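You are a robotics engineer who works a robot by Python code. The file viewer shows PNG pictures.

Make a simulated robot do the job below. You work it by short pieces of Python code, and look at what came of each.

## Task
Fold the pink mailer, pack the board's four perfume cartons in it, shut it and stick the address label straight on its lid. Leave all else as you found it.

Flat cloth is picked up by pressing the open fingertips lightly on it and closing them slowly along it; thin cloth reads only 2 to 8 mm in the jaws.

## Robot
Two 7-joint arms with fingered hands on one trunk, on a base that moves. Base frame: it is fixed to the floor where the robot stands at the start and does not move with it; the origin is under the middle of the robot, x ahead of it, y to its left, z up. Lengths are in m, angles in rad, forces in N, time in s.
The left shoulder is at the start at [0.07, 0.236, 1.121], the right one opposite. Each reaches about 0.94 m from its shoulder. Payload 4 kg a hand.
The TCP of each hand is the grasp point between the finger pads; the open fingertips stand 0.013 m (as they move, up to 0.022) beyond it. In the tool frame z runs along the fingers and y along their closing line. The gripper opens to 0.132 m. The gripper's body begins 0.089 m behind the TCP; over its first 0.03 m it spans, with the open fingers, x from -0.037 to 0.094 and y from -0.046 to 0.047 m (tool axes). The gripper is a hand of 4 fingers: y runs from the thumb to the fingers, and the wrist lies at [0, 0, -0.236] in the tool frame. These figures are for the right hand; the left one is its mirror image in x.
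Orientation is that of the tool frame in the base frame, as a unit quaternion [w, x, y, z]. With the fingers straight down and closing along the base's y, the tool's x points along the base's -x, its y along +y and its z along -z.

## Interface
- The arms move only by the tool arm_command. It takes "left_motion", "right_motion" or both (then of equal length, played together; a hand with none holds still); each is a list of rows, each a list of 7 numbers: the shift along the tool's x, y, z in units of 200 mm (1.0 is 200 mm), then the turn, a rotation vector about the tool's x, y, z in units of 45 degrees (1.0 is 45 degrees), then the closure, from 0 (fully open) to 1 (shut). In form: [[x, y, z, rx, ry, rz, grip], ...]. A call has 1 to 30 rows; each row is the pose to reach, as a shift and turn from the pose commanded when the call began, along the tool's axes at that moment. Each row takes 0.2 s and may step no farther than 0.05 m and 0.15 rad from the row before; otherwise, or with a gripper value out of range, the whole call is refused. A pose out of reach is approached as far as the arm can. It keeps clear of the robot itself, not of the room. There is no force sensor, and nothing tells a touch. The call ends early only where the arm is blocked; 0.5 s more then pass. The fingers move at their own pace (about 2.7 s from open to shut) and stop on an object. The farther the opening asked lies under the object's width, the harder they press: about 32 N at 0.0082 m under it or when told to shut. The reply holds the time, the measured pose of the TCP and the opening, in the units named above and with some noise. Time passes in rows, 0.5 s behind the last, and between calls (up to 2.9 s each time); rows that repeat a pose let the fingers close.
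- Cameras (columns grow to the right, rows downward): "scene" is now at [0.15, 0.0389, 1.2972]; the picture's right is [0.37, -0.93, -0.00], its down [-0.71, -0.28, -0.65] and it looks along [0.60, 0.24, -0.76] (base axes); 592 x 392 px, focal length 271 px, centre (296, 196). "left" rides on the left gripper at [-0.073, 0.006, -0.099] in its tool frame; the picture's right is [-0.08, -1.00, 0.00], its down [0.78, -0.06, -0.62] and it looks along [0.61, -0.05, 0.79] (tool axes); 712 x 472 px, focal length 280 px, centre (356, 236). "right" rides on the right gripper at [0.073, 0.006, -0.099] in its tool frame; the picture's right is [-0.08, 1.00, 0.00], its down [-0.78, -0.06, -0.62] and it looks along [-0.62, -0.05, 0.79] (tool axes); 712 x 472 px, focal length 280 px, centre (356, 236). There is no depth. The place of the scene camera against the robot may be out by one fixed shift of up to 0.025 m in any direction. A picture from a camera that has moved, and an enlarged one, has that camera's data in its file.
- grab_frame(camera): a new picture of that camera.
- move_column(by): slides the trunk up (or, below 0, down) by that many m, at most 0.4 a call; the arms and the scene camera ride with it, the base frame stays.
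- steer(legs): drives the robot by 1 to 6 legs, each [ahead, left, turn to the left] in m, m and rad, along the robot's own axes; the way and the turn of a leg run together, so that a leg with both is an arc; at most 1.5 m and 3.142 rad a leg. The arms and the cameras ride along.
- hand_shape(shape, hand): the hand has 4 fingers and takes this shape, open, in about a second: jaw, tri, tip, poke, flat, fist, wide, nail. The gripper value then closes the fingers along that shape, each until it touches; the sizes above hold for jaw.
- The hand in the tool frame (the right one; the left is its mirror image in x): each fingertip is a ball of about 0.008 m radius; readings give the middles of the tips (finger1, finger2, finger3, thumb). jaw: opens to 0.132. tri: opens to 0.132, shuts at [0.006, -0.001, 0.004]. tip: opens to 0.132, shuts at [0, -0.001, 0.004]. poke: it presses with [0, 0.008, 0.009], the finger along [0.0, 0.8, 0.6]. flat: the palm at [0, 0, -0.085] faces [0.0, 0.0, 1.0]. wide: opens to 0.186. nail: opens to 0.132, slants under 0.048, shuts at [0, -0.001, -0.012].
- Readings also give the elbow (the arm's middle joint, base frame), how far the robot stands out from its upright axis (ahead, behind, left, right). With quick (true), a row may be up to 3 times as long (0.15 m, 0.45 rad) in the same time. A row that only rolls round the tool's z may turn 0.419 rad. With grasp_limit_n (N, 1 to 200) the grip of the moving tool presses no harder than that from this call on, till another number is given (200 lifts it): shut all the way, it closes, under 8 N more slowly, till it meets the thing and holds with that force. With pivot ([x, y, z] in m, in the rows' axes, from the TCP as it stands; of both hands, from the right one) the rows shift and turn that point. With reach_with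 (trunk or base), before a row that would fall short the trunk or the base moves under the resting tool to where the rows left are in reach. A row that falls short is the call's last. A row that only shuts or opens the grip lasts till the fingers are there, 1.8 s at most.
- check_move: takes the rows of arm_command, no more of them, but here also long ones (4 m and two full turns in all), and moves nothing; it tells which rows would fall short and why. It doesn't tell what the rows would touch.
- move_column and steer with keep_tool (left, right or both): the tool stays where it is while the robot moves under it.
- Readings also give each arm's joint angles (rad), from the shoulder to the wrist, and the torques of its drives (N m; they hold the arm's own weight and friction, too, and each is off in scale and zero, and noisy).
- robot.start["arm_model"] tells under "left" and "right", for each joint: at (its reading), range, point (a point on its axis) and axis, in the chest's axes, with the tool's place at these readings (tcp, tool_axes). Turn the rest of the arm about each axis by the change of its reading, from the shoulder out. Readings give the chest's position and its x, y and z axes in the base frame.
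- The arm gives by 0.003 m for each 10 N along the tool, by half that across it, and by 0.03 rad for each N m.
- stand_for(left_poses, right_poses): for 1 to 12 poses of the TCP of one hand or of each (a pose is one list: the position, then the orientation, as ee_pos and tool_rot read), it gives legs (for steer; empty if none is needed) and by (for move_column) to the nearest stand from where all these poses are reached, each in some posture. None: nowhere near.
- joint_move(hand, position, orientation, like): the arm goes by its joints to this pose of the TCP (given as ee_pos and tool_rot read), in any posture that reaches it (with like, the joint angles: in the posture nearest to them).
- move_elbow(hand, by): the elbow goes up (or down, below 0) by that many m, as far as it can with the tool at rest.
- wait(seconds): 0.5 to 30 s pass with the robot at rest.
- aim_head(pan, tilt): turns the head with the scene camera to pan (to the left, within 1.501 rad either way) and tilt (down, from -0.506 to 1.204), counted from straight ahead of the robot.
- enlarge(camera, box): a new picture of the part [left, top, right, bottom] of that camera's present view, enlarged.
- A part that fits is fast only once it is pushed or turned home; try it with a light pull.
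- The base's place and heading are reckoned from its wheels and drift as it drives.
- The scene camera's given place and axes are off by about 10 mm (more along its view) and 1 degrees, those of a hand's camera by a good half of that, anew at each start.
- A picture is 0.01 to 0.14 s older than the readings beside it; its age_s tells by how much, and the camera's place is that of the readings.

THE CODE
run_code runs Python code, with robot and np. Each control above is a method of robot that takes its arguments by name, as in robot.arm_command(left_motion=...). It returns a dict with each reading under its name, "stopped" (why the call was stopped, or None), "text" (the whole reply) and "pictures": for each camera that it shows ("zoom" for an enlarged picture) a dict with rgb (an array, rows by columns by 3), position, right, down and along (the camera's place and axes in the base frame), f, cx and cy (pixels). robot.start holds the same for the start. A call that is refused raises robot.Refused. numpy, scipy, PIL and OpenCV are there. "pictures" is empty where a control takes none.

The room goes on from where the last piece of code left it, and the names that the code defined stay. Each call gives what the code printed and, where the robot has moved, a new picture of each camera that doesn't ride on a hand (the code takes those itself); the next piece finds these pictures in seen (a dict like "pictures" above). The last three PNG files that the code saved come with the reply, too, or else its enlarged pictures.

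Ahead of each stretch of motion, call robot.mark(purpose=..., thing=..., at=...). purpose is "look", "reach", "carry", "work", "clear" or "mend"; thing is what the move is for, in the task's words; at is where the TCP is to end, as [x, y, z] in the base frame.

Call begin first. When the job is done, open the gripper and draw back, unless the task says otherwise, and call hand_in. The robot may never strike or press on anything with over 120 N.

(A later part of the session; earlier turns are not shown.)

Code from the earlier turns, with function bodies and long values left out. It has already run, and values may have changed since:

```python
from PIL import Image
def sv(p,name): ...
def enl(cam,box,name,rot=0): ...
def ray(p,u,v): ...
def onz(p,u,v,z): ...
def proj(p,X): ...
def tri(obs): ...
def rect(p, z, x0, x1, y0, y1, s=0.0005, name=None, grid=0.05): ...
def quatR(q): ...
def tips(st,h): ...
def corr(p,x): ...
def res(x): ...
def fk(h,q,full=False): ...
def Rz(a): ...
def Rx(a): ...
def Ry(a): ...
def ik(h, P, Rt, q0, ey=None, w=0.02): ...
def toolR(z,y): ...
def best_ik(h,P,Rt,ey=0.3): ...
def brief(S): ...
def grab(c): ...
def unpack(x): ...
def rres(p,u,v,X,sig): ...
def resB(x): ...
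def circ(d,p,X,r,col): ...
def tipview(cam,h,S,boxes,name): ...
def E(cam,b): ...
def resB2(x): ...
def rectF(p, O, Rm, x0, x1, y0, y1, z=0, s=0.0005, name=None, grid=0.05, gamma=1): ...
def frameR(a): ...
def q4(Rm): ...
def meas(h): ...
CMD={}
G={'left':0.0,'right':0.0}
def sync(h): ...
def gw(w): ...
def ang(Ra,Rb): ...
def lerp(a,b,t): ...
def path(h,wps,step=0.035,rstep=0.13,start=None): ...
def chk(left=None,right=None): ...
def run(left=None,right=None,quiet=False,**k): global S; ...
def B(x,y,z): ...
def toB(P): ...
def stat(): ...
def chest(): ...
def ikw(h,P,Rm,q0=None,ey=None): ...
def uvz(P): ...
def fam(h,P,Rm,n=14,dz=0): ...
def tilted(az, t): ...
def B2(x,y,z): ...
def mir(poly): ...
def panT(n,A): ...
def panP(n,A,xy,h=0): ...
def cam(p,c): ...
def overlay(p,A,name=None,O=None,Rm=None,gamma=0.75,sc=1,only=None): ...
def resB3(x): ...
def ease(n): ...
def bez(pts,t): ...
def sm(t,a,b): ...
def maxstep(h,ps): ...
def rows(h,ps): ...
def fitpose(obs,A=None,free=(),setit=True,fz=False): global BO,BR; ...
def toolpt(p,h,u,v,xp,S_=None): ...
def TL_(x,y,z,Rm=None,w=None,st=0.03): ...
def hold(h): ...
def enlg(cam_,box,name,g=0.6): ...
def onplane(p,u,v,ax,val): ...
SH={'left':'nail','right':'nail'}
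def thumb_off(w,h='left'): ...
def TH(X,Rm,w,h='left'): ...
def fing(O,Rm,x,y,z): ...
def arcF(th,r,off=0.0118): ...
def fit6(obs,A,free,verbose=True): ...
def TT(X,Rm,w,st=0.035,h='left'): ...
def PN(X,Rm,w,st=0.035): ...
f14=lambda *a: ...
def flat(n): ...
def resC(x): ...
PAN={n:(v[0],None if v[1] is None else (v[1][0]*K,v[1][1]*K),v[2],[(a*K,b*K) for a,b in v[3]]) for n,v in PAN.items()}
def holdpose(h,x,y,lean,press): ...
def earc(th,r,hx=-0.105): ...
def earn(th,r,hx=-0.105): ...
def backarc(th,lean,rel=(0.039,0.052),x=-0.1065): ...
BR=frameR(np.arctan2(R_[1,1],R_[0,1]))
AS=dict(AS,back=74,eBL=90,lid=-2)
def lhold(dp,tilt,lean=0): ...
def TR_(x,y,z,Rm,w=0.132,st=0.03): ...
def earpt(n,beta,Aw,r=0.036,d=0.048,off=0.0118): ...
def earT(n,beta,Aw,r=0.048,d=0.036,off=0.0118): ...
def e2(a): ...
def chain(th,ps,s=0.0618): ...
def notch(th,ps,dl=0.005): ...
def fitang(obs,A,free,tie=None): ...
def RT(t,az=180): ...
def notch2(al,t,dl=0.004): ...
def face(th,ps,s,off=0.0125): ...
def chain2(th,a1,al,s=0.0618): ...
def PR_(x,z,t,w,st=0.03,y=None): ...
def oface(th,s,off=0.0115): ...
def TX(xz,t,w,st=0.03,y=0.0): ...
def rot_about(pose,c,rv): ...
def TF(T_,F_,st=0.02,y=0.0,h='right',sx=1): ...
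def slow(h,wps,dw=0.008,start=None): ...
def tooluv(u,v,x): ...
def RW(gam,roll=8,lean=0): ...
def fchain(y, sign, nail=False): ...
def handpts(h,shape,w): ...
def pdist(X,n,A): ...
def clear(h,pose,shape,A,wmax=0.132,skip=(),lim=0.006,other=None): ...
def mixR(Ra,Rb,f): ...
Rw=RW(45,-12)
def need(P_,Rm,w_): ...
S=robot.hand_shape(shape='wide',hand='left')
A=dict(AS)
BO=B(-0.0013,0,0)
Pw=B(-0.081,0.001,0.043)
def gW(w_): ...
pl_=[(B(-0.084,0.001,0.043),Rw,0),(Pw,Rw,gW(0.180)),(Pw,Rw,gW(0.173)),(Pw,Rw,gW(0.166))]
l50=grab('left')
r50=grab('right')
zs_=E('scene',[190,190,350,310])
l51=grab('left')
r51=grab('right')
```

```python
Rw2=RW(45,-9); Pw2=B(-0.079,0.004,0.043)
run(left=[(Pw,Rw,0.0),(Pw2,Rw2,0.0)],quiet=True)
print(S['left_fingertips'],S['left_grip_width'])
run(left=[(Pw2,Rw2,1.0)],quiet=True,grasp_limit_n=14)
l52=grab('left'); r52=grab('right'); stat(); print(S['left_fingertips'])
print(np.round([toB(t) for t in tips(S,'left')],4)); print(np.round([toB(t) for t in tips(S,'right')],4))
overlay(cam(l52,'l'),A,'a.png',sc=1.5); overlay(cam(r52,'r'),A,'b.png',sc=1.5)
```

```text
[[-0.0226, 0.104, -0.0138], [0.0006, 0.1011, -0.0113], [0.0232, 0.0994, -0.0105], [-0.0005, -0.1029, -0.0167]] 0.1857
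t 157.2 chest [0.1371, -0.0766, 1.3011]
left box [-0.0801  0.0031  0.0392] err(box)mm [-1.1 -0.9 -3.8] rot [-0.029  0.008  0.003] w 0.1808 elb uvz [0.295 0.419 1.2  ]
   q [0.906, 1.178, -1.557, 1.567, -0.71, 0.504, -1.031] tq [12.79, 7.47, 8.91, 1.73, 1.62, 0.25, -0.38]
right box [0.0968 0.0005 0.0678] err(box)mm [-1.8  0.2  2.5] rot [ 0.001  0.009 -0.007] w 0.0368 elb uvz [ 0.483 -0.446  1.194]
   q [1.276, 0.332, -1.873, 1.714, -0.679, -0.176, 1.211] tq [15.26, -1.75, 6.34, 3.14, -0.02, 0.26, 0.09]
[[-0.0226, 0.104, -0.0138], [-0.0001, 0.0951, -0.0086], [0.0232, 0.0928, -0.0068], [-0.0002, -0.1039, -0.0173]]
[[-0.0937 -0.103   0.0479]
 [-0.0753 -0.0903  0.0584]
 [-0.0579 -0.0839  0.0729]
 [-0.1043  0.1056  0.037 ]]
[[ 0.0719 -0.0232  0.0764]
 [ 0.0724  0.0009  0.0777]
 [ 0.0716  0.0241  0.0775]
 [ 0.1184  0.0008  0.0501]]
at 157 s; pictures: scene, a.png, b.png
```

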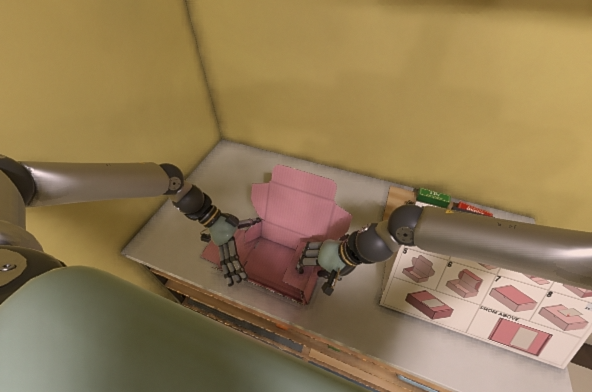

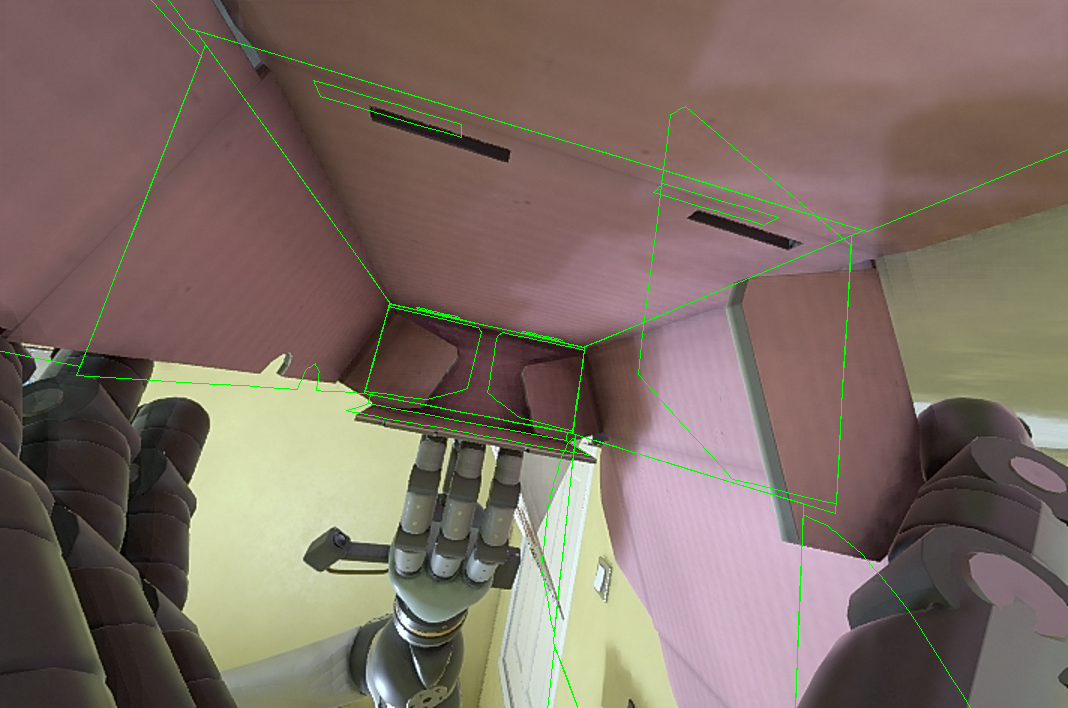

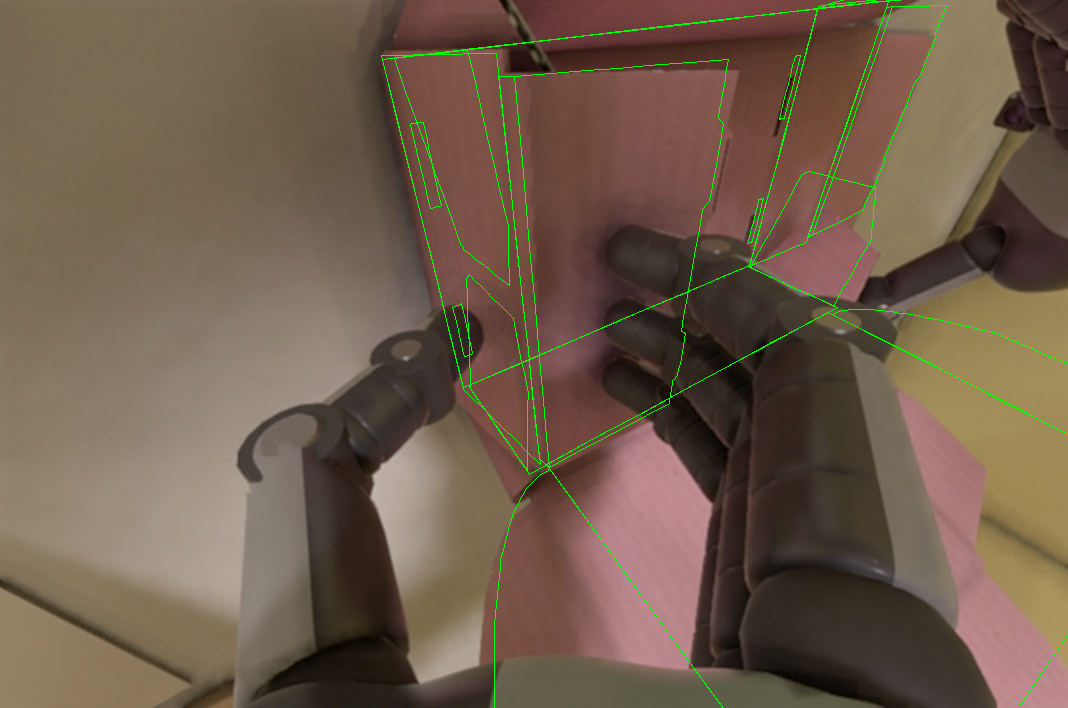

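```python
S2_=robot.grab_frame(camera='left'); l53=S2_['pictures']['left']
print({k:S2_[k] for k in S2_ if k in('time','left_fingertips','left_grip_width','left_ee_pos')})
print(S['text'][:300])
sv(l53,'a.png') if False else Image.fromarray(l53['rgb'].astype(np.uint8)).resize((1068,708),Image.BICUBIC).save('a.png')
zs_=E('scene',[190,190,350,310]); overlay(cam(zs_,'s'),A,'c.png',sc=1.5)
```

```text
{}
time: 157.2
left_ee_pos: [0.4224, 0.3433, 0.7925]
left_tool_rot: [0.242, 0.815, -0.438, 0.292]
left_grip_width: 0.1808
left_shape: wide
left_fingertips: [[-0.0226, 0.104, -0.0138], [-0.0001, 0.0951, -0.0086], [0.0232, 0.0928, -0.0068], [-0.0002, -0.1039, -0.0173]]
left_joint angles: [0.906, 1.178, -
at 157 s; pictures: a.png, c.png
```

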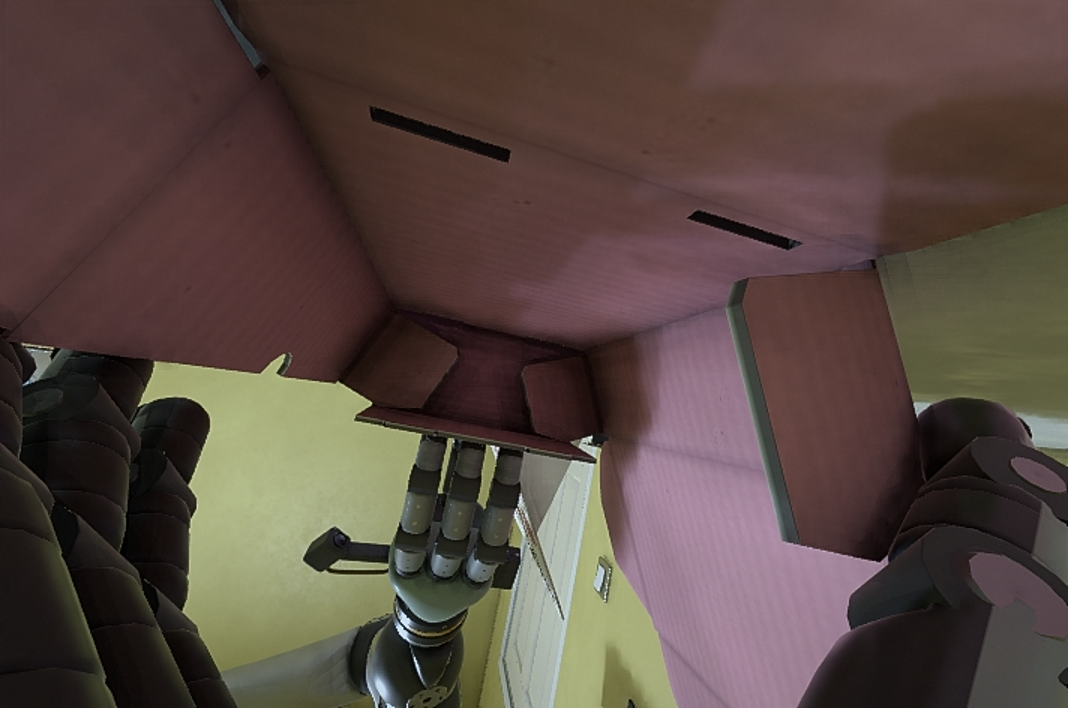

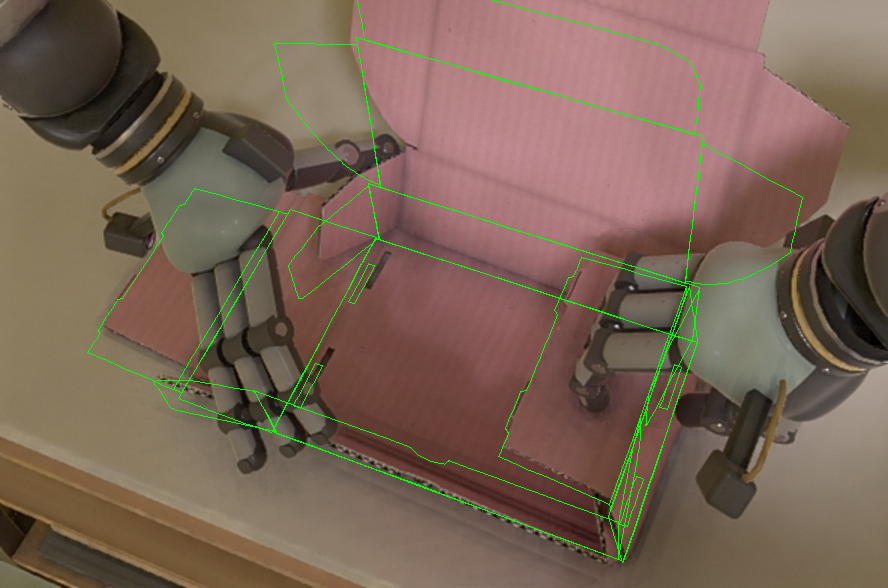

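```python
cl=cam(l52,'l'); cr=cam(r52,'r'); k=1.5
obs=[('sFL',cl,440/k,134/k),('sBL',cl,745/k,230/k),('wFR',cl,340/k,382/k),(('eFR',(0.169,-0.1127)),cl,420/k,407/k),(('eFR',(0.168,-0.0725)),cl,457/k,350/k),(('eBR',(0.168,0.0725)),cl,523/k,368/k),(('eBR',(0.169,0.1127)),cl,533/k,430/k),('iFR',cl,356/k,419/k),('iBR',cl,595/k,461/k),('eBL1',cl,790/k,541/k),(('eBL',(-0.168,0.0725)),cl,738/k,288/k),('iFR',cr,738/k,70/k),(('oR',(0.170,-0.0697)),cr,507/k,50/k),('cFR',cr,385/k,52/k),(('iR',(0.176,0.0657)),cr,547/k,470/k)]
A=dict(AS); A.update(oR=98,sR=0,iR=76,back=65,eBL=66,eBR=98,eFR=98,front=68)
BOo,BRo=BO.copy(),BR.copy()
A=fitpose(obs,A,('front','back','oR','iR','eBL','eBR','eFR'))
overlay(cl,A,'a.png',sc=1.5); overlay(cr,A,'b.png',sc=1.5)
print(np.round([toB(t) for t in tips(S,'left')],4)); print(np.round([toB(t) for t in tips(S,'right')],4))
print(np.round(panP('eFR',A,PAN['eFR'][3]),4)); print(np.round(panP('eBR',A,PAN['eBR'][3]),4)); print(panP('iR',A,[(0.176,0),(0.2377,0)]))
```

```text
pose uvz [0.526 0.069 0.753] yaw rel table -1.7 shift(box) [3.7 5.4 0.1] {'front': 68.5, 'back': 65.1, 'oR': 102.0, 'iR': 73.1, 'eBL': 67.8, 'eBR': 119.9, 'eFR': 121.3} res mm [0.6 1.7 3.1 1.6 1.6 1.4 1.  1.5 0.9 1.  0.7 2.2 1.8 1.8 1. ]
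[[-0.0926 -0.1126  0.0478]
 [-0.0747 -0.0991  0.0584]
 [-0.0576 -0.0919  0.0728]
 [-0.1122  0.0954  0.0369]]
[[ 0.0694 -0.0256  0.0763]
 [ 0.0688 -0.0015  0.0777]
 [ 0.067   0.0216  0.0774]
 [ 0.1148  0.0004  0.05  ]]
[[ 0.1048 -0.0696  0.0023]
 [ 0.073  -0.0208  0.0215]
 [ 0.0714 -0.0196  0.0252]
 [ 0.0714 -0.0337  0.061 ]
 [ 0.0843 -0.058   0.0653]
 [ 0.1048 -0.0908  0.0561]]
[[0.1048 0.0697 0.0022]
 [0.0743 0.0215 0.0246]
 [0.0728 0.0205 0.0284]
 [0.0728 0.0367 0.0634]
 [0.0851 0.0615 0.066 ]
 [0.1048 0.0941 0.0547]]
[[0.0935 0.     0.0667]
 [0.0321 0.     0.072 ]]
at 157 s; pictures: a.png, b.png
```

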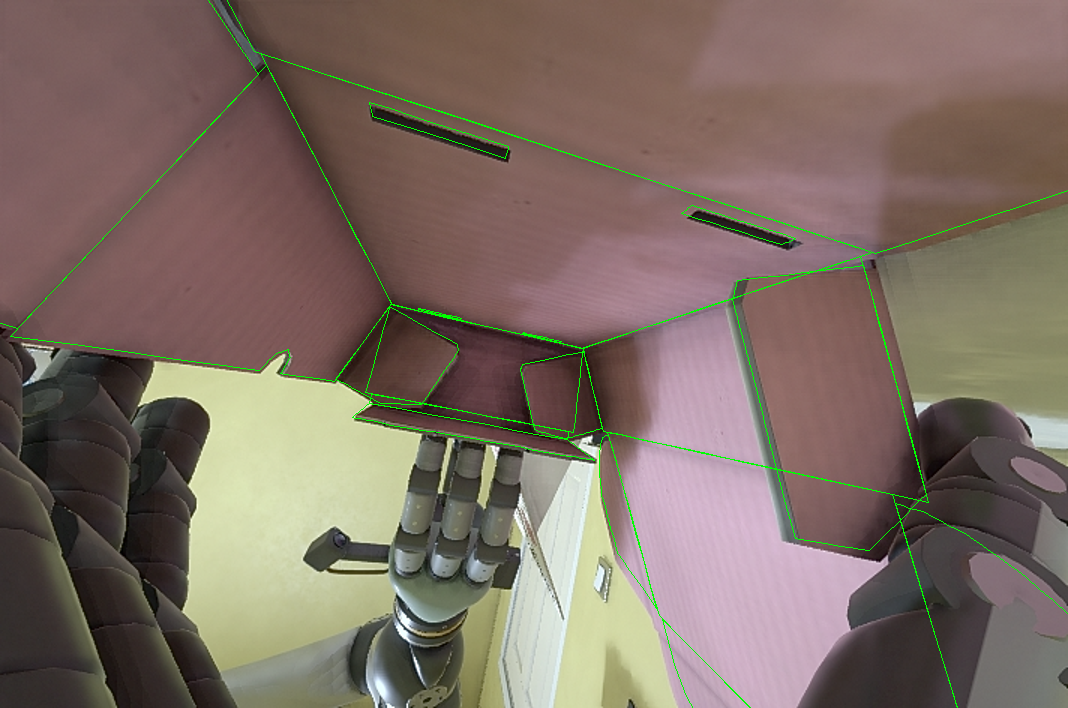

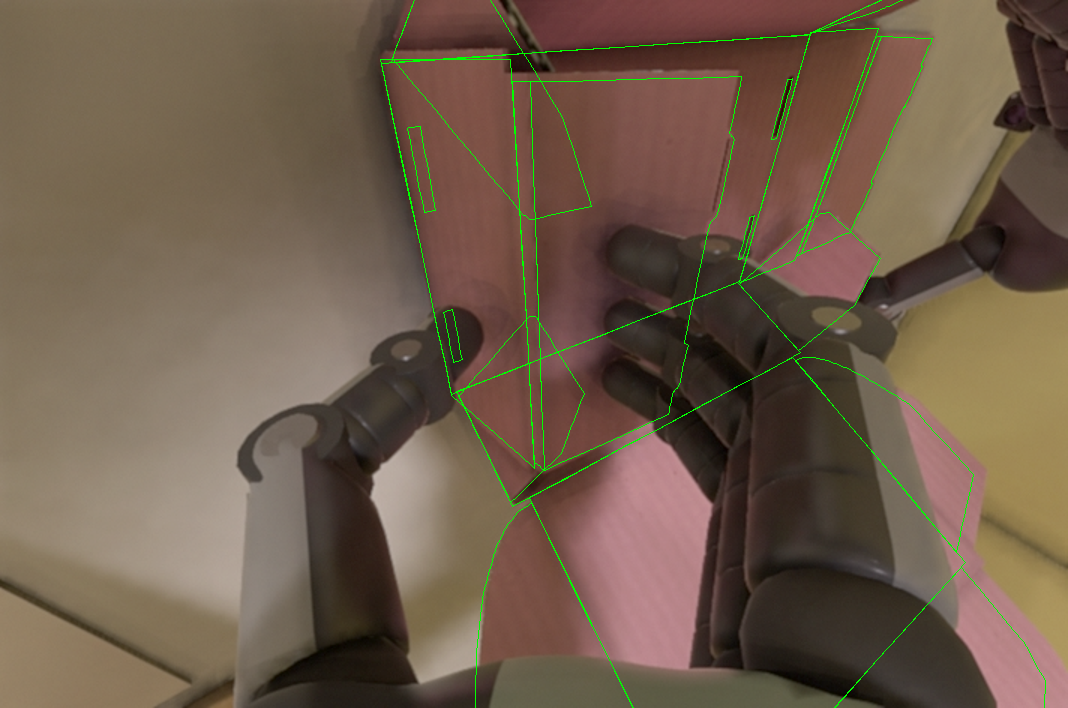

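```python
tg=(CMD['right'][0]+BR@np.array([0.006,0,0.008]),CMD['right'][1],G['right'])
robot.mark(purpose='mend',thing='front and back walls of the pink mailer',at=list(map(float,tg[0])))
run(right=path('right',[(*tg,0.006)]),quiet=True)
l53=grab('left')
run(left=[(Pw2,Rw2,1.0)],quiet=True,grasp_limit_n=25)
l54=grab('left'); r54=grab('right'); stat(); print(S['left_fingertips'])
print(np.round([toB(t) for t in tips(S,'left')],4)); print(np.round([toB(t) for t in tips(S,'right')],4))
overlay(cam(l53,'l'),A,'a.png',sc=1.5); overlay(cam(l54,'l'),A,'b.png',sc=1.5); overlay(cam(r54,'r'),A,'c.png',sc=1.5)
```

```text
t 159.7 chest [0.1362, -0.0755, 1.2995]
left box [-0.0828 -0.0046  0.0397] err(box)mm [-0.3  0.5 -3.2] rot [-0.012  0.002  0.004] w 0.17 elb uvz [0.29  0.419 1.203]
   q [0.899, 1.182, -1.555, 1.573, -0.691, 0.499, -1.037] tq [11.64, 8.02, 7.59, 2.14, 0.59, 0.86, -0.17]
right box [ 0.1005 -0.0008  0.0724] err(box)mm [-0.5  0.1 -0.8] rot [ 0.003  0.    -0.006] w 0.0373 elb uvz [ 0.479 -0.452  1.2  ]
   q [1.286, 0.347, -1.869, 1.742, -0.695, -0.185, 1.222] tq [18.33, -0.53, 8.23, 3.43, 0.66, -0.03, 0.28]
[[-0.0226, 0.104, -0.0138], [-0.0003, 0.0981, -0.0101], [0.0232, 0.057, 0.0059], [-0.0002, -0.1039, -0.0173]]
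[[-0.0917 -0.1113  0.0465]
 [-0.0746 -0.101   0.0587]
 [-0.0536 -0.0557  0.0586]
 [-0.1116  0.0968  0.0392]]
[[ 0.0762 -0.0249  0.0817]
 [ 0.076  -0.0016  0.0821]
 [ 0.0734  0.0207  0.0823]
 [ 0.1222  0.0004  0.0549]]
at 160 s; pictures: scene, a.png, b.png, c.png
```

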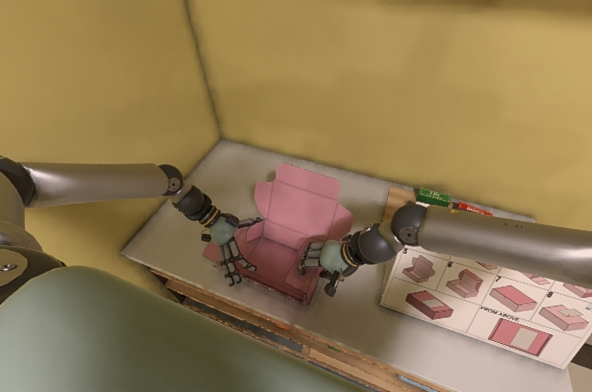

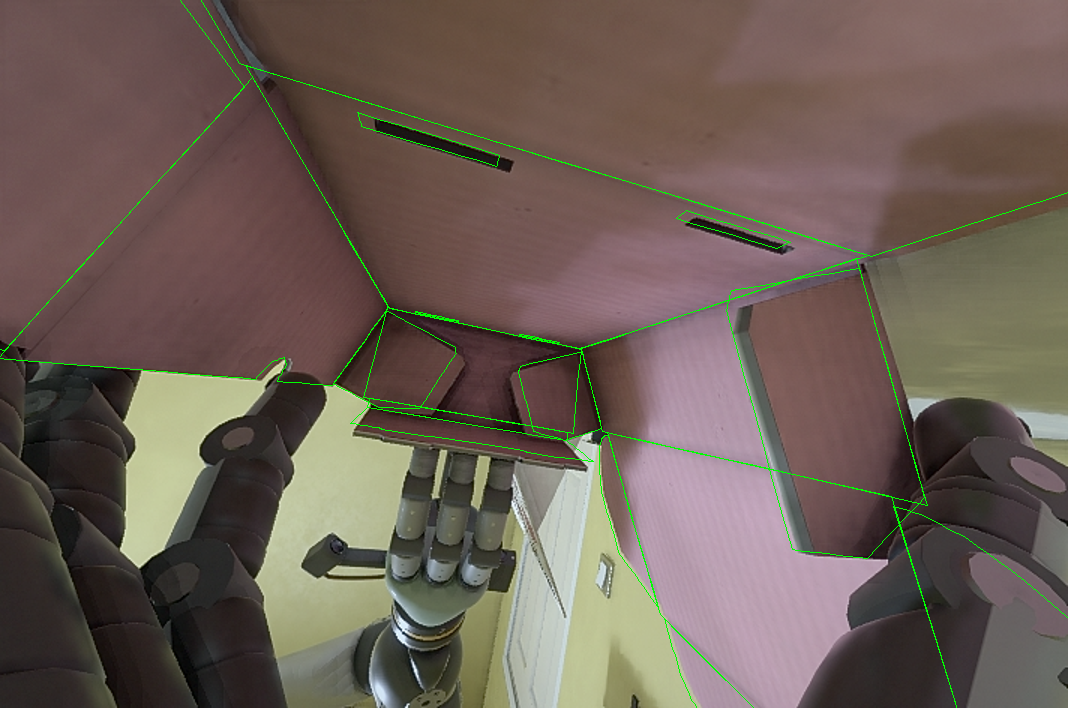

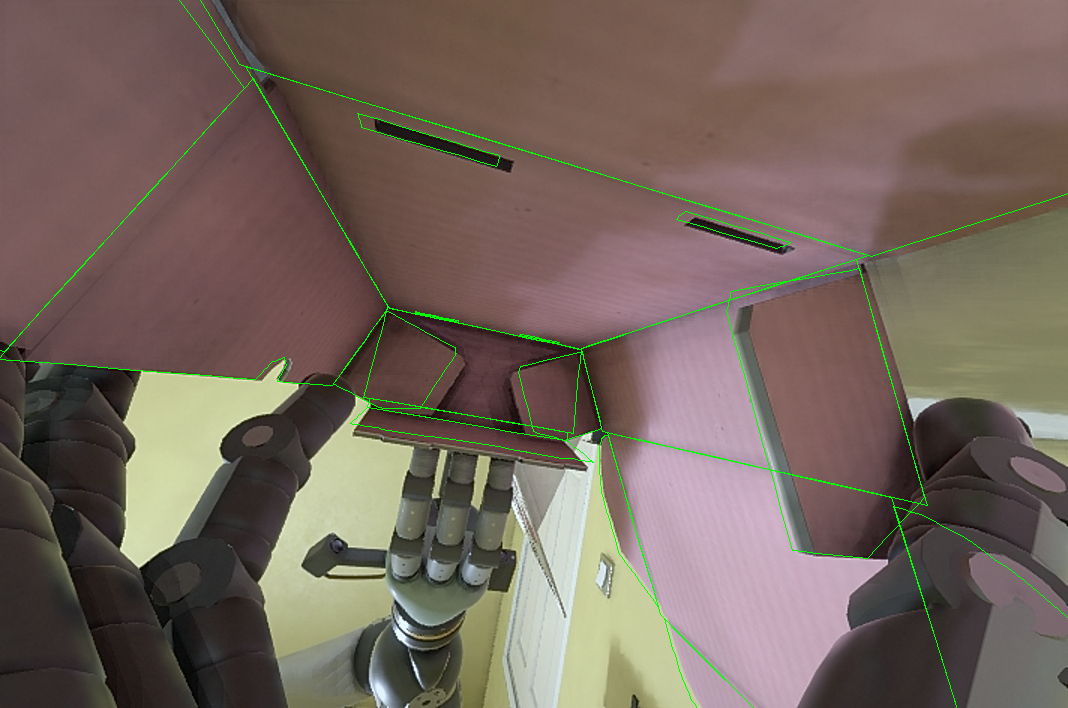

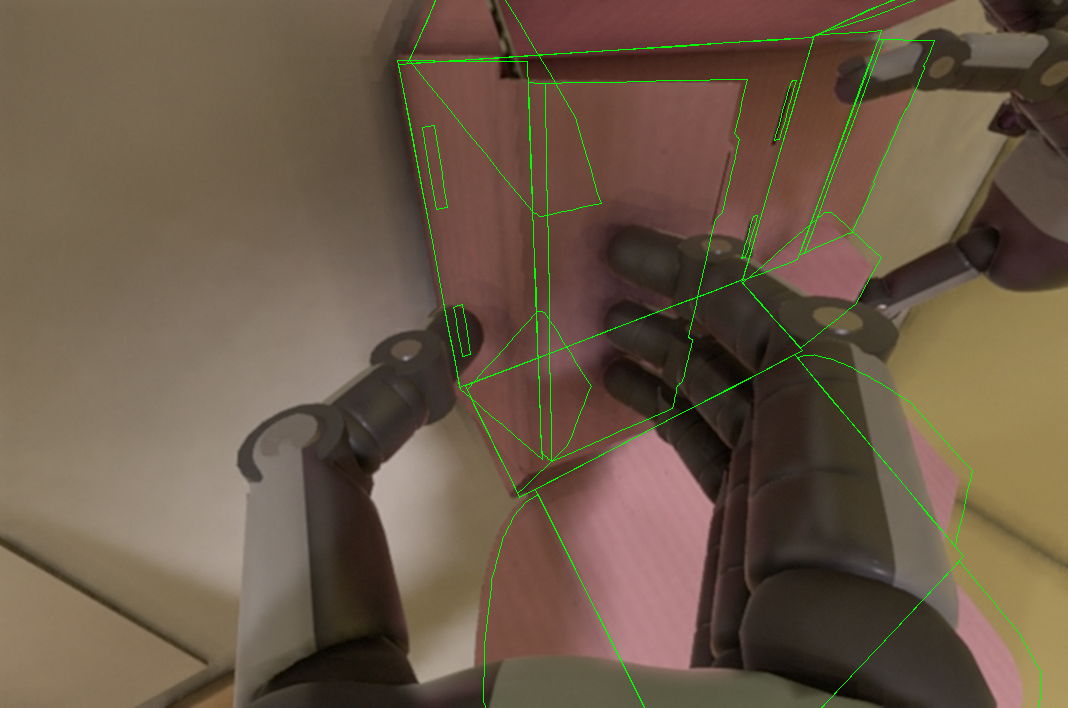

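```python
S=robot.wait(seconds=1.5)
l55=grab('left'); r55=grab('right'); stat(); print(S['left_fingertips'])
print(np.round([toB(t) for t in tips(S,'left')],4)); print(np.round([toB(t) for t in tips(S,'right')],4))
overlay(cam(l55,'l'),A,'b.png',sc=1.5); overlay(cam(r55,'r'),A,'c.png',sc=1.5)
```

```text
t 161.2 chest [0.1362, -0.0755, 1.2995]
left box [-0.0828 -0.0046  0.0397] err(box)mm [-0.3  0.5 -3.2] rot [-0.012  0.002  0.004] w 0.1641 elb uvz [0.29  0.419 1.203]
   q [0.899, 1.182, -1.555, 1.573, -0.691, 0.499, -1.037] tq [11.31, 8.15, 7.64, 2.11, 0.61, 0.89, -0.14]
right box [ 0.1005 -0.0008  0.0724] err(box)mm [-0.5  0.1 -0.8] rot [ 0.003  0.    -0.006] w 0.037 elb uvz [ 0.479 -0.452  1.2  ]
   q [1.286, 0.347, -1.869, 1.742, -0.695, -0.185, 1.222] tq [18.5, -0.65, 7.97, 2.65, 0.73, 0.07, 0.19]
[[-0.0226, 0.104, -0.0138], [-0.0003, 0.0981, -0.0101], [0.0234, 0.0391, 0.0054], [-0.0002, -0.1039, -0.0173]]
[[-0.0917 -0.1113  0.0465]
 [-0.0746 -0.101   0.0587]
 [-0.0566 -0.0381  0.0569]
 [-0.1116  0.0968  0.0392]]
[[ 0.0762 -0.0249  0.0817]
 [ 0.0749 -0.0016  0.0819]
 [ 0.0734  0.0207  0.0823]
 [ 0.1222  0.0004  0.0549]]
at 161 s; pictures: scene, b.png, c.png
```

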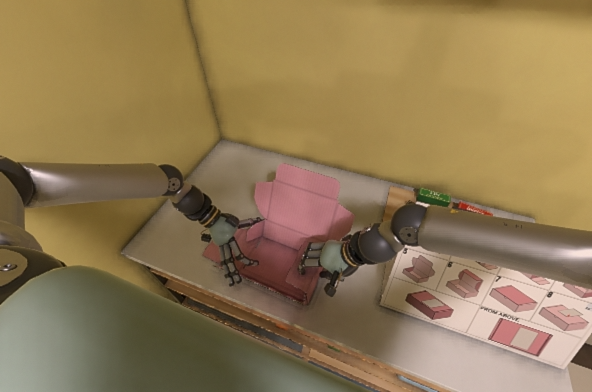

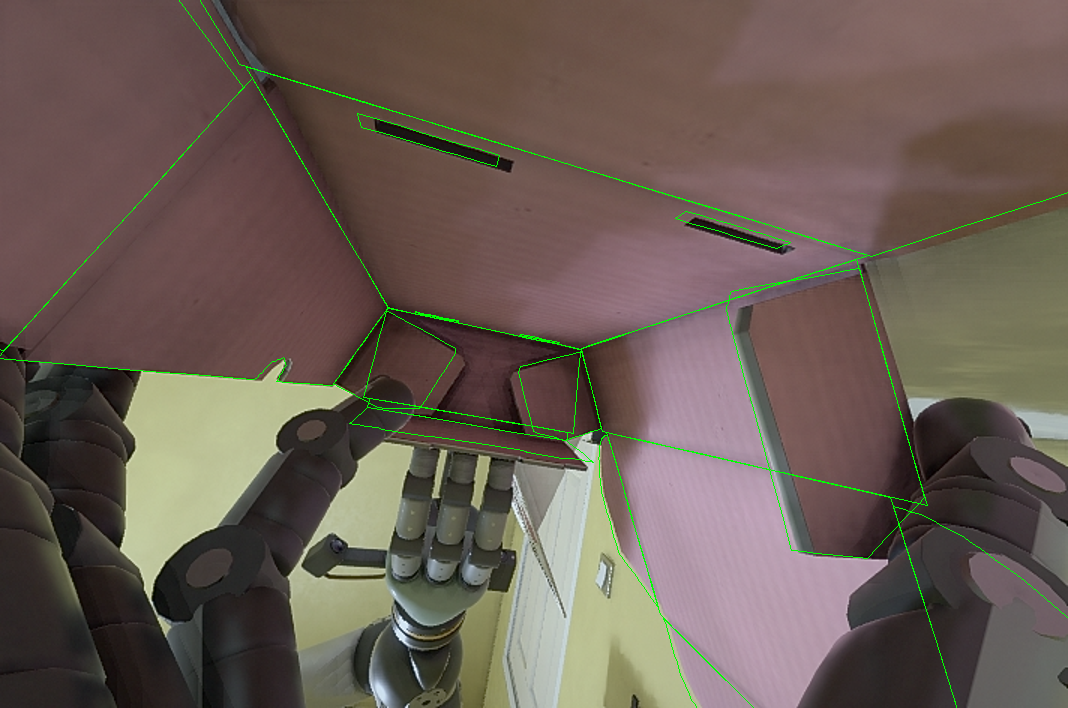

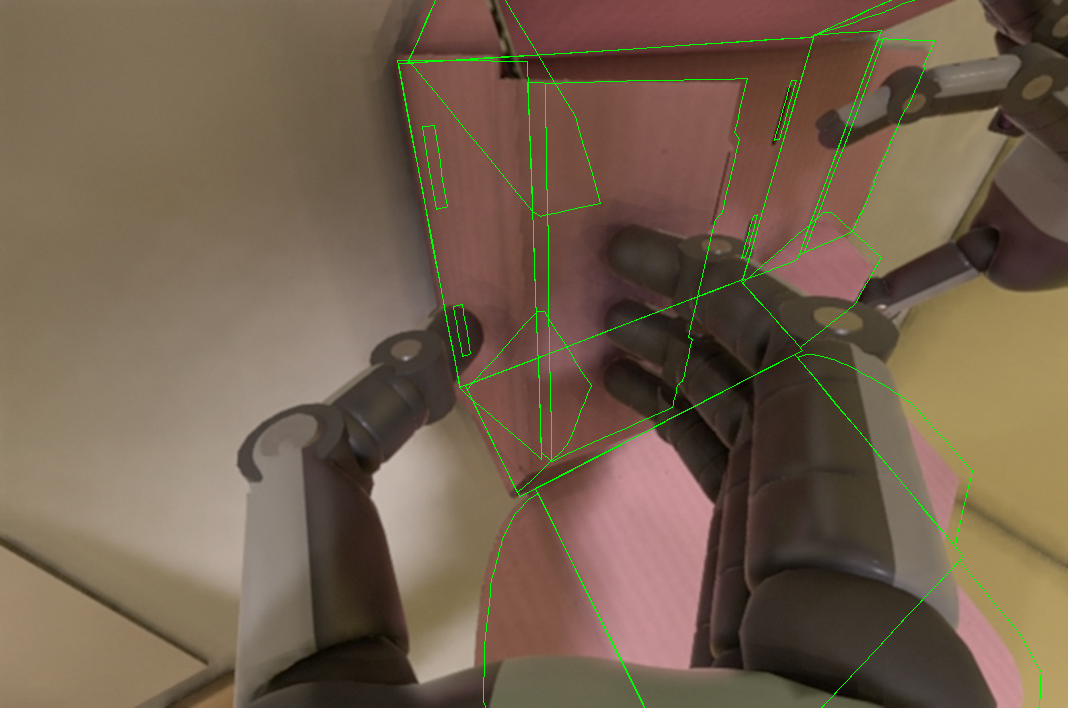

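```python
S=robot.wait(seconds=3.0)
l55=grab('left'); stat(); print(S['left_fingertips'])
print(np.round([toB(t) for t in tips(S,'left')],4)); print(np.round([toB(t) for t in tips(S,'right')],4))
overlay(cam(l55,'l'),A,'b.png',sc=1.5)
```

```text
t 164.2 chest [0.1361, -0.0755, 1.2995]
left box [-0.0832 -0.005   0.0395] err(box)mm [-0.6  0.1 -3.4] rot [-0.007  0.006  0.005] w 0.1513 elb uvz [0.293 0.422 1.202]
   q [0.899, 1.183, -1.555, 1.576, -0.691, 0.494, -1.04] tq [10.16, 8.06, 7.63, 2.46, 0.54, 0.79, -0.18]
right box [ 0.1006 -0.0009  0.0724] err(box)mm [-0.4  0.1 -0.8] rot [ 0.004 -0.002 -0.004] w 0.037 elb uvz [ 0.479 -0.452  1.2  ]
   q [1.286, 0.347, -1.869, 1.742, -0.695, -0.187, 1.222] tq [18.05, -1.33, 8.12, 3.86, 0.82, 0.08, 0.25]
[[-0.0229, 0.0998, -0.0113], [0.0001, 0.0942, -0.0081], [0.0233, 0.0063, 0.0037], [0.0001, -0.1008, -0.0146]]
[[-0.0912 -0.1076  0.0434]
 [-0.0738 -0.0975  0.0564]
 [-0.0634 -0.0065  0.0538]
 [-0.1094  0.0935  0.0382]]
[[ 0.0763 -0.025   0.0816]
 [ 0.075  -0.0017  0.0819]
 [ 0.0735  0.0206  0.0822]
 [ 0.1223  0.0004  0.0549]]
at 164 s; pictures: scene, b.png
```

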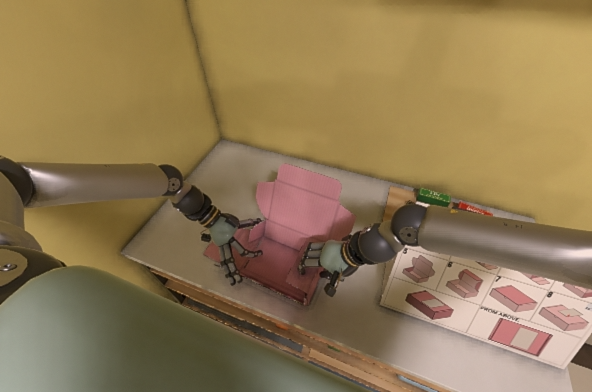

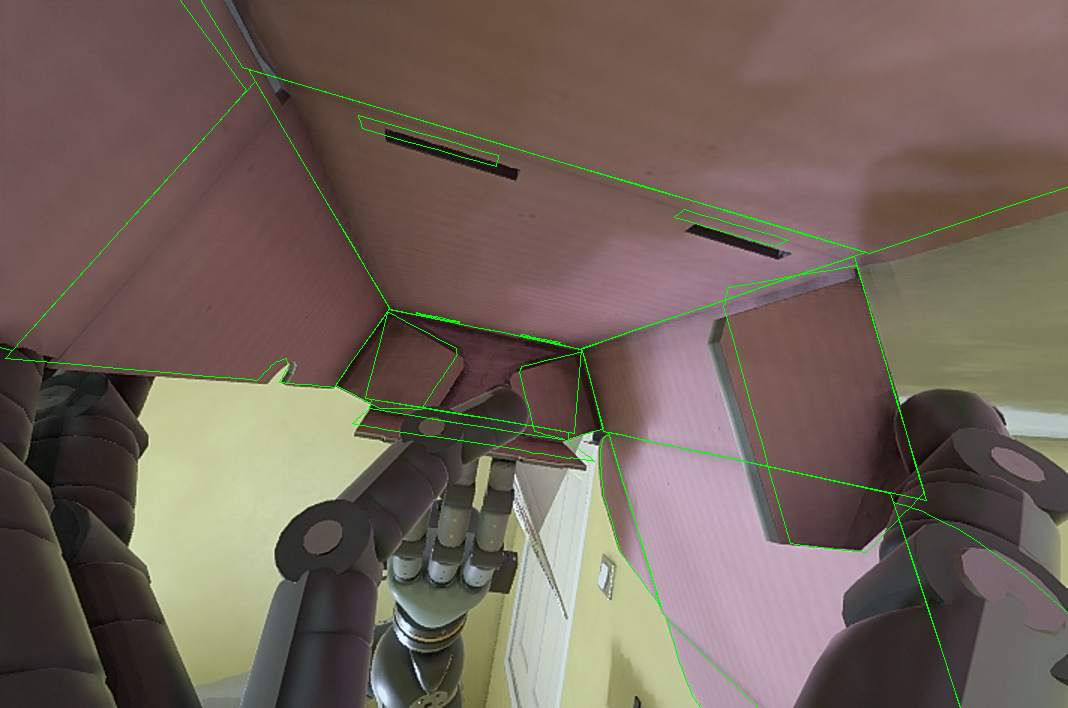

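```python
S=robot.wait(seconds=1.5)
l55=grab('left'); r55=grab('right'); stat(); print(S['left_fingertips'])
print(np.round([toB(t) for t in tips(S,'left')],4)); print(np.round([toB(t) for t in tips(S,'right')],4))
overlay(cam(l55,'l'),A,'b.png',sc=1.5); overlay(cam(r55,'r'),A,'c.png',sc=1.5)
```

```text
t 165.8 chest [0.1361, -0.0755, 1.2995]
left box [-0.0832 -0.0047  0.0394] err(box)mm [-0.6  0.3 -3.5] rot [-0.007  0.006  0.005] w 0.1518 elb uvz [0.293 0.422 1.202]
   q [0.899, 1.183, -1.555, 1.576, -0.691, 0.494, -1.04] tq [11.15, 7.42, 6.81, 2.6, 0.36, 0.99, -0.25]
right box [ 0.1006 -0.0009  0.0726] err(box)mm [-0.4  0.1 -0.6] rot [ 0.006 -0.    -0.003] w 0.0363 elb uvz [ 0.479 -0.452  1.2  ]
   q [1.286, 0.347, -1.869, 1.744, -0.693, -0.188, 1.222] tq [18.53, -1.14, 8.09, 2.95, 0.65, 0.16, 0.34]
[[-0.0231, 0.0998, -0.0114], [-0.0002, 0.0946, -0.0068], [0.0231, 0.0051, 0.0034], [-0.0004, -0.0995, -0.0134]]
[[-0.0914 -0.1074  0.0432]
 [-0.0731 -0.0977  0.0552]
 [-0.064  -0.0051  0.0536]
 [-0.1087  0.0923  0.0371]]
[[ 0.0763 -0.025   0.0818]
 [ 0.0762 -0.0022  0.0812]
 [ 0.0737  0.0211  0.082 ]
 [ 0.1223  0.0005  0.0551]]
at 166 s; pictures: scene, b.png, c.png
```

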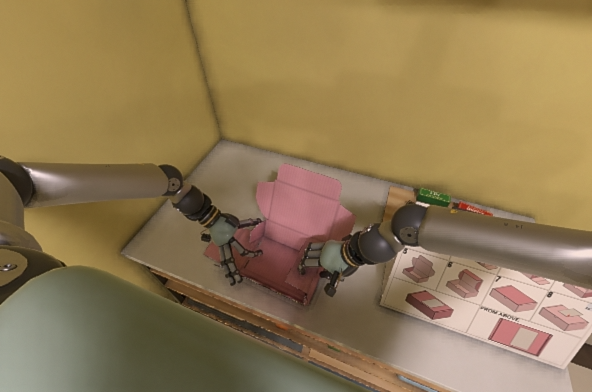

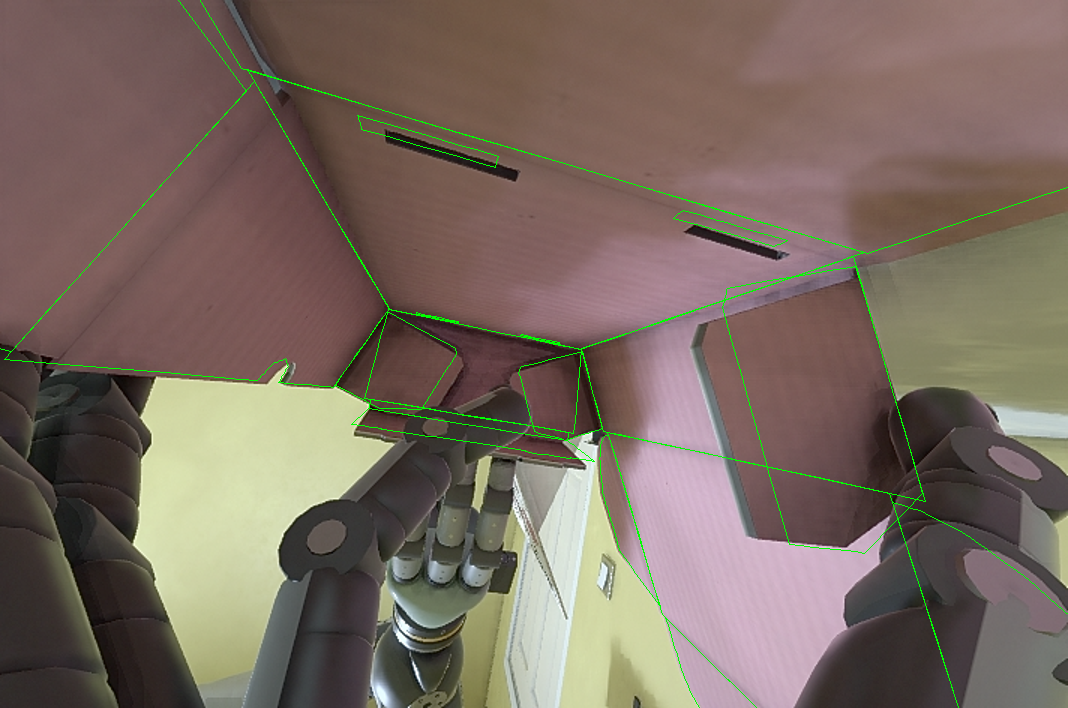

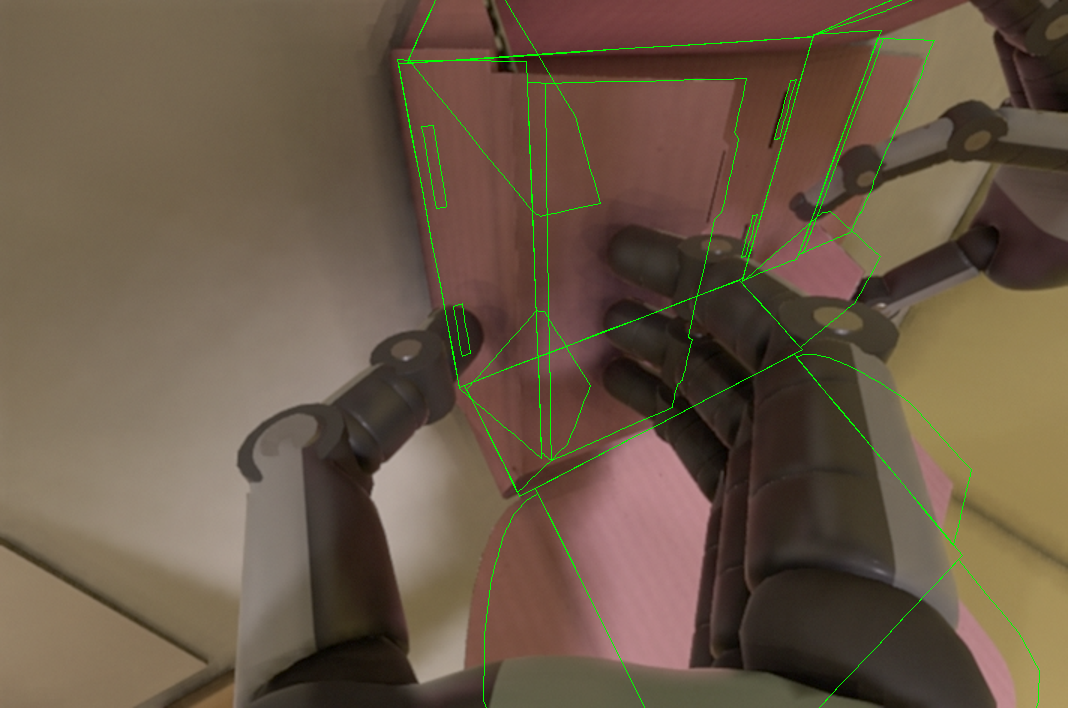

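```python
tg=(CMD['right'][0]+BR@np.array([0.008,0,0.001]),CMD['right'][1],G['right'])
robot.mark(purpose='mend',thing='front and back walls of the pink mailer',at=list(map(float,Pw2)))
run(left=[(Pw2,Rw2,0.0)],quiet=True,grasp_limit_n=200); print(S['time'],S['left_fingertips'])
run(left=[(Pw2,Rw2,0.0)]*3,right=path('right',[(*tg,0.003)]),quiet=True); print(S['time'],S['left_fingertips'])
l55=grab('left'); stat()
print(np.round([toB(t) for t in tips(S,'left')],4)); print(np.round([toB(t) for t in tips(S,'right')],4))
overlay(cam(l55,'l'),A,'b.png',sc=1.5)
```

```text
167.1 [[-0.0222, 0.1033, -0.0133], [0.0005, 0.1004, -0.0113], [0.0231, 0.1029, -0.0125], [0.0002, -0.1025, -0.0174]]
168.2 [[-0.0224, 0.101, -0.0121], [0.0005, 0.1004, -0.0113], [0.0228, 0.102, -0.013], [0.0002, -0.1025, -0.0174]]
t 168.2 chest [0.1361, -0.0756, 1.2995]
left box [-0.0823 -0.0034  0.037 ] err(box)mm [ 0.3  1.7 -5.9] rot [-0.006  0.005 -0.002] w 0.1843 elb uvz [0.292 0.42  1.201]
   q [0.899, 1.182, -1.557, 1.574, -0.691, 0.496, -1.045] tq [12.37, 8.44, 8.28, 1.65, 0.49, 0.77, -0.01]
right box [ 0.1069 -0.0006  0.0758] err(box)mm [-2.1  0.3  1.6] rot [ 0.006 -0.    -0.003] w 0.0376 elb uvz [ 0.481 -0.462  1.2  ]
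   q [1.288, 0.372, -1.869, 1.761, -0.693, -0.185, 1.213] tq [17.55, -1.15, 7.37, 2.79, 0.39, 0.19, 0.25]
[[-0.0909 -0.1071  0.0418]
 [-0.0745 -0.1021  0.0571]
 [-0.06   -0.0995  0.0739]
 [-0.11    0.0968  0.0377]]
[[ 0.0826 -0.0248  0.085 ]
 [ 0.0802 -0.0018  0.0848]
 [ 0.0791  0.0214  0.0861]
 [ 0.1286  0.0008  0.0583]]
at 168 s; pictures: scene, b.png
```

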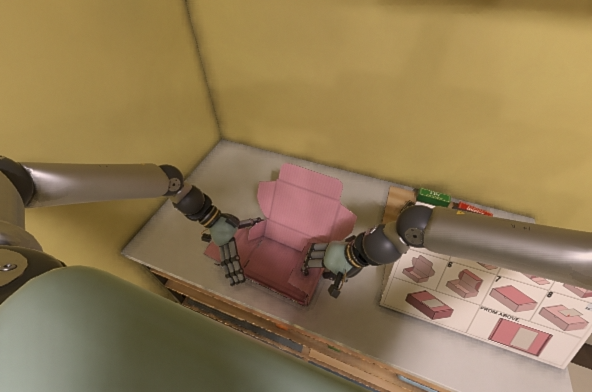

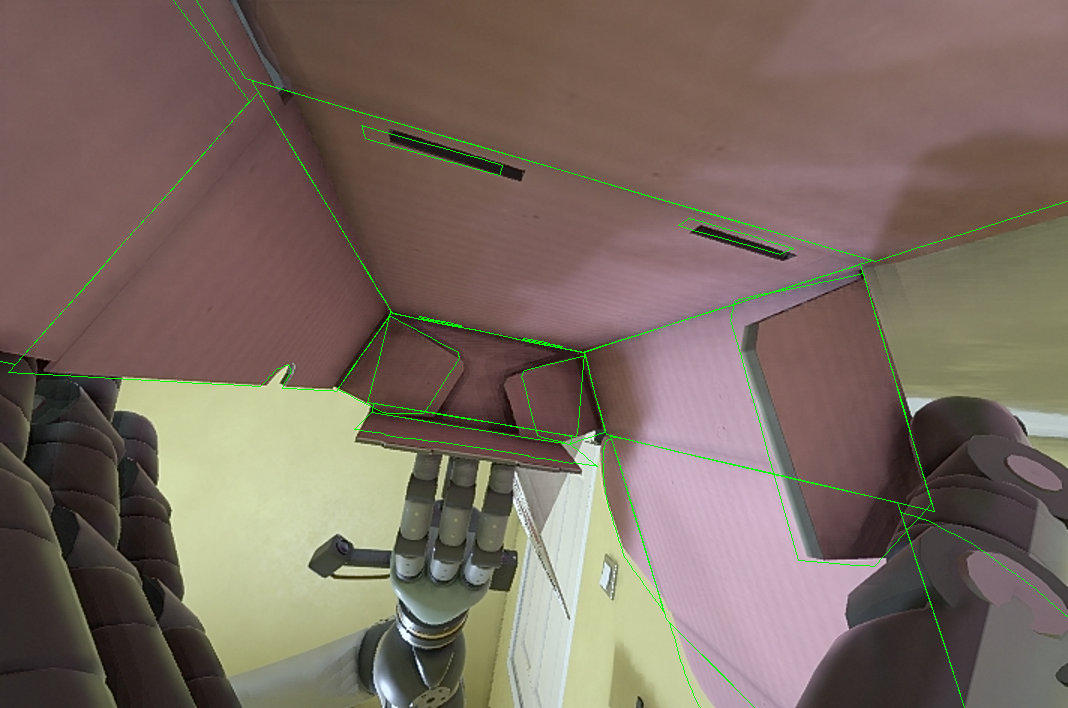

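```python
try:
    S=robot.hand_shape(shape='jaw',hand='left'); SH['left']='jaw'; G['left']=0; print(S['stopped'])
except robot.Refused as e: print('refused',e)
l56=grab('left'); r56=grab('right'); stat(); print(S['left_fingertips'])
print(np.round([toB(t) for t in tips(S,'left')],4)); print(np.round([toB(t) for t in tips(S,'right')],4))
overlay(cam(l56,'l'),A,'a.png',sc=1.5); overlay(cam(r56,'r'),A,'b.png',sc=1.5)
zs_=E('scene',[190,190,350,310]); overlay(cam(zs_,'s'),A,'c.png',sc=1.5)
```

```text
None
t 169.1 chest [0.1359, -0.0759, 1.2996]
left box [-0.0831 -0.0052  0.0394] err(box)mm [-0.5 -0.2 -3.5] rot [-0.01   0.005 -0.001] w 0.1319 elb uvz [0.294 0.419 1.203]
   q [0.902, 1.182, -1.557, 1.574, -0.696, 0.499, -1.044] tq [11.92, 7.33, 7.23, 0.94, 0.85, 0.18, -0.22]
right box [ 0.1074 -0.0005  0.0758] err(box)mm [-1.6  0.5  1.6] rot [ 0.006  0.    -0.005] w 0.0368 elb uvz [ 0.481 -0.462  1.2  ]
   q [1.288, 0.372, -1.869, 1.759, -0.693, -0.187, 1.213] tq [17.33, -1.61, 7.63, 3.69, 0.55, 0.49, 0.23]
[[-0.023, 0.0769, 0.0043], [0.0, 0.077, 0.004], [0.0228, 0.0778, 0.0029], [-0.0007, -0.0774, 0.0023]]
[[-0.0842 -0.085   0.0296]
 [-0.0685 -0.0807  0.0458]
 [-0.0533 -0.0771  0.0625]
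 [-0.0938  0.0706  0.0281]]
[[ 0.0831 -0.0246  0.085 ]
 [ 0.0807 -0.0016  0.0848]
 [ 0.0825  0.0212  0.084 ]
 [ 0.1291  0.0009  0.0583]]
at 170 s; pictures: scene, a.png, b.png, c.png
```

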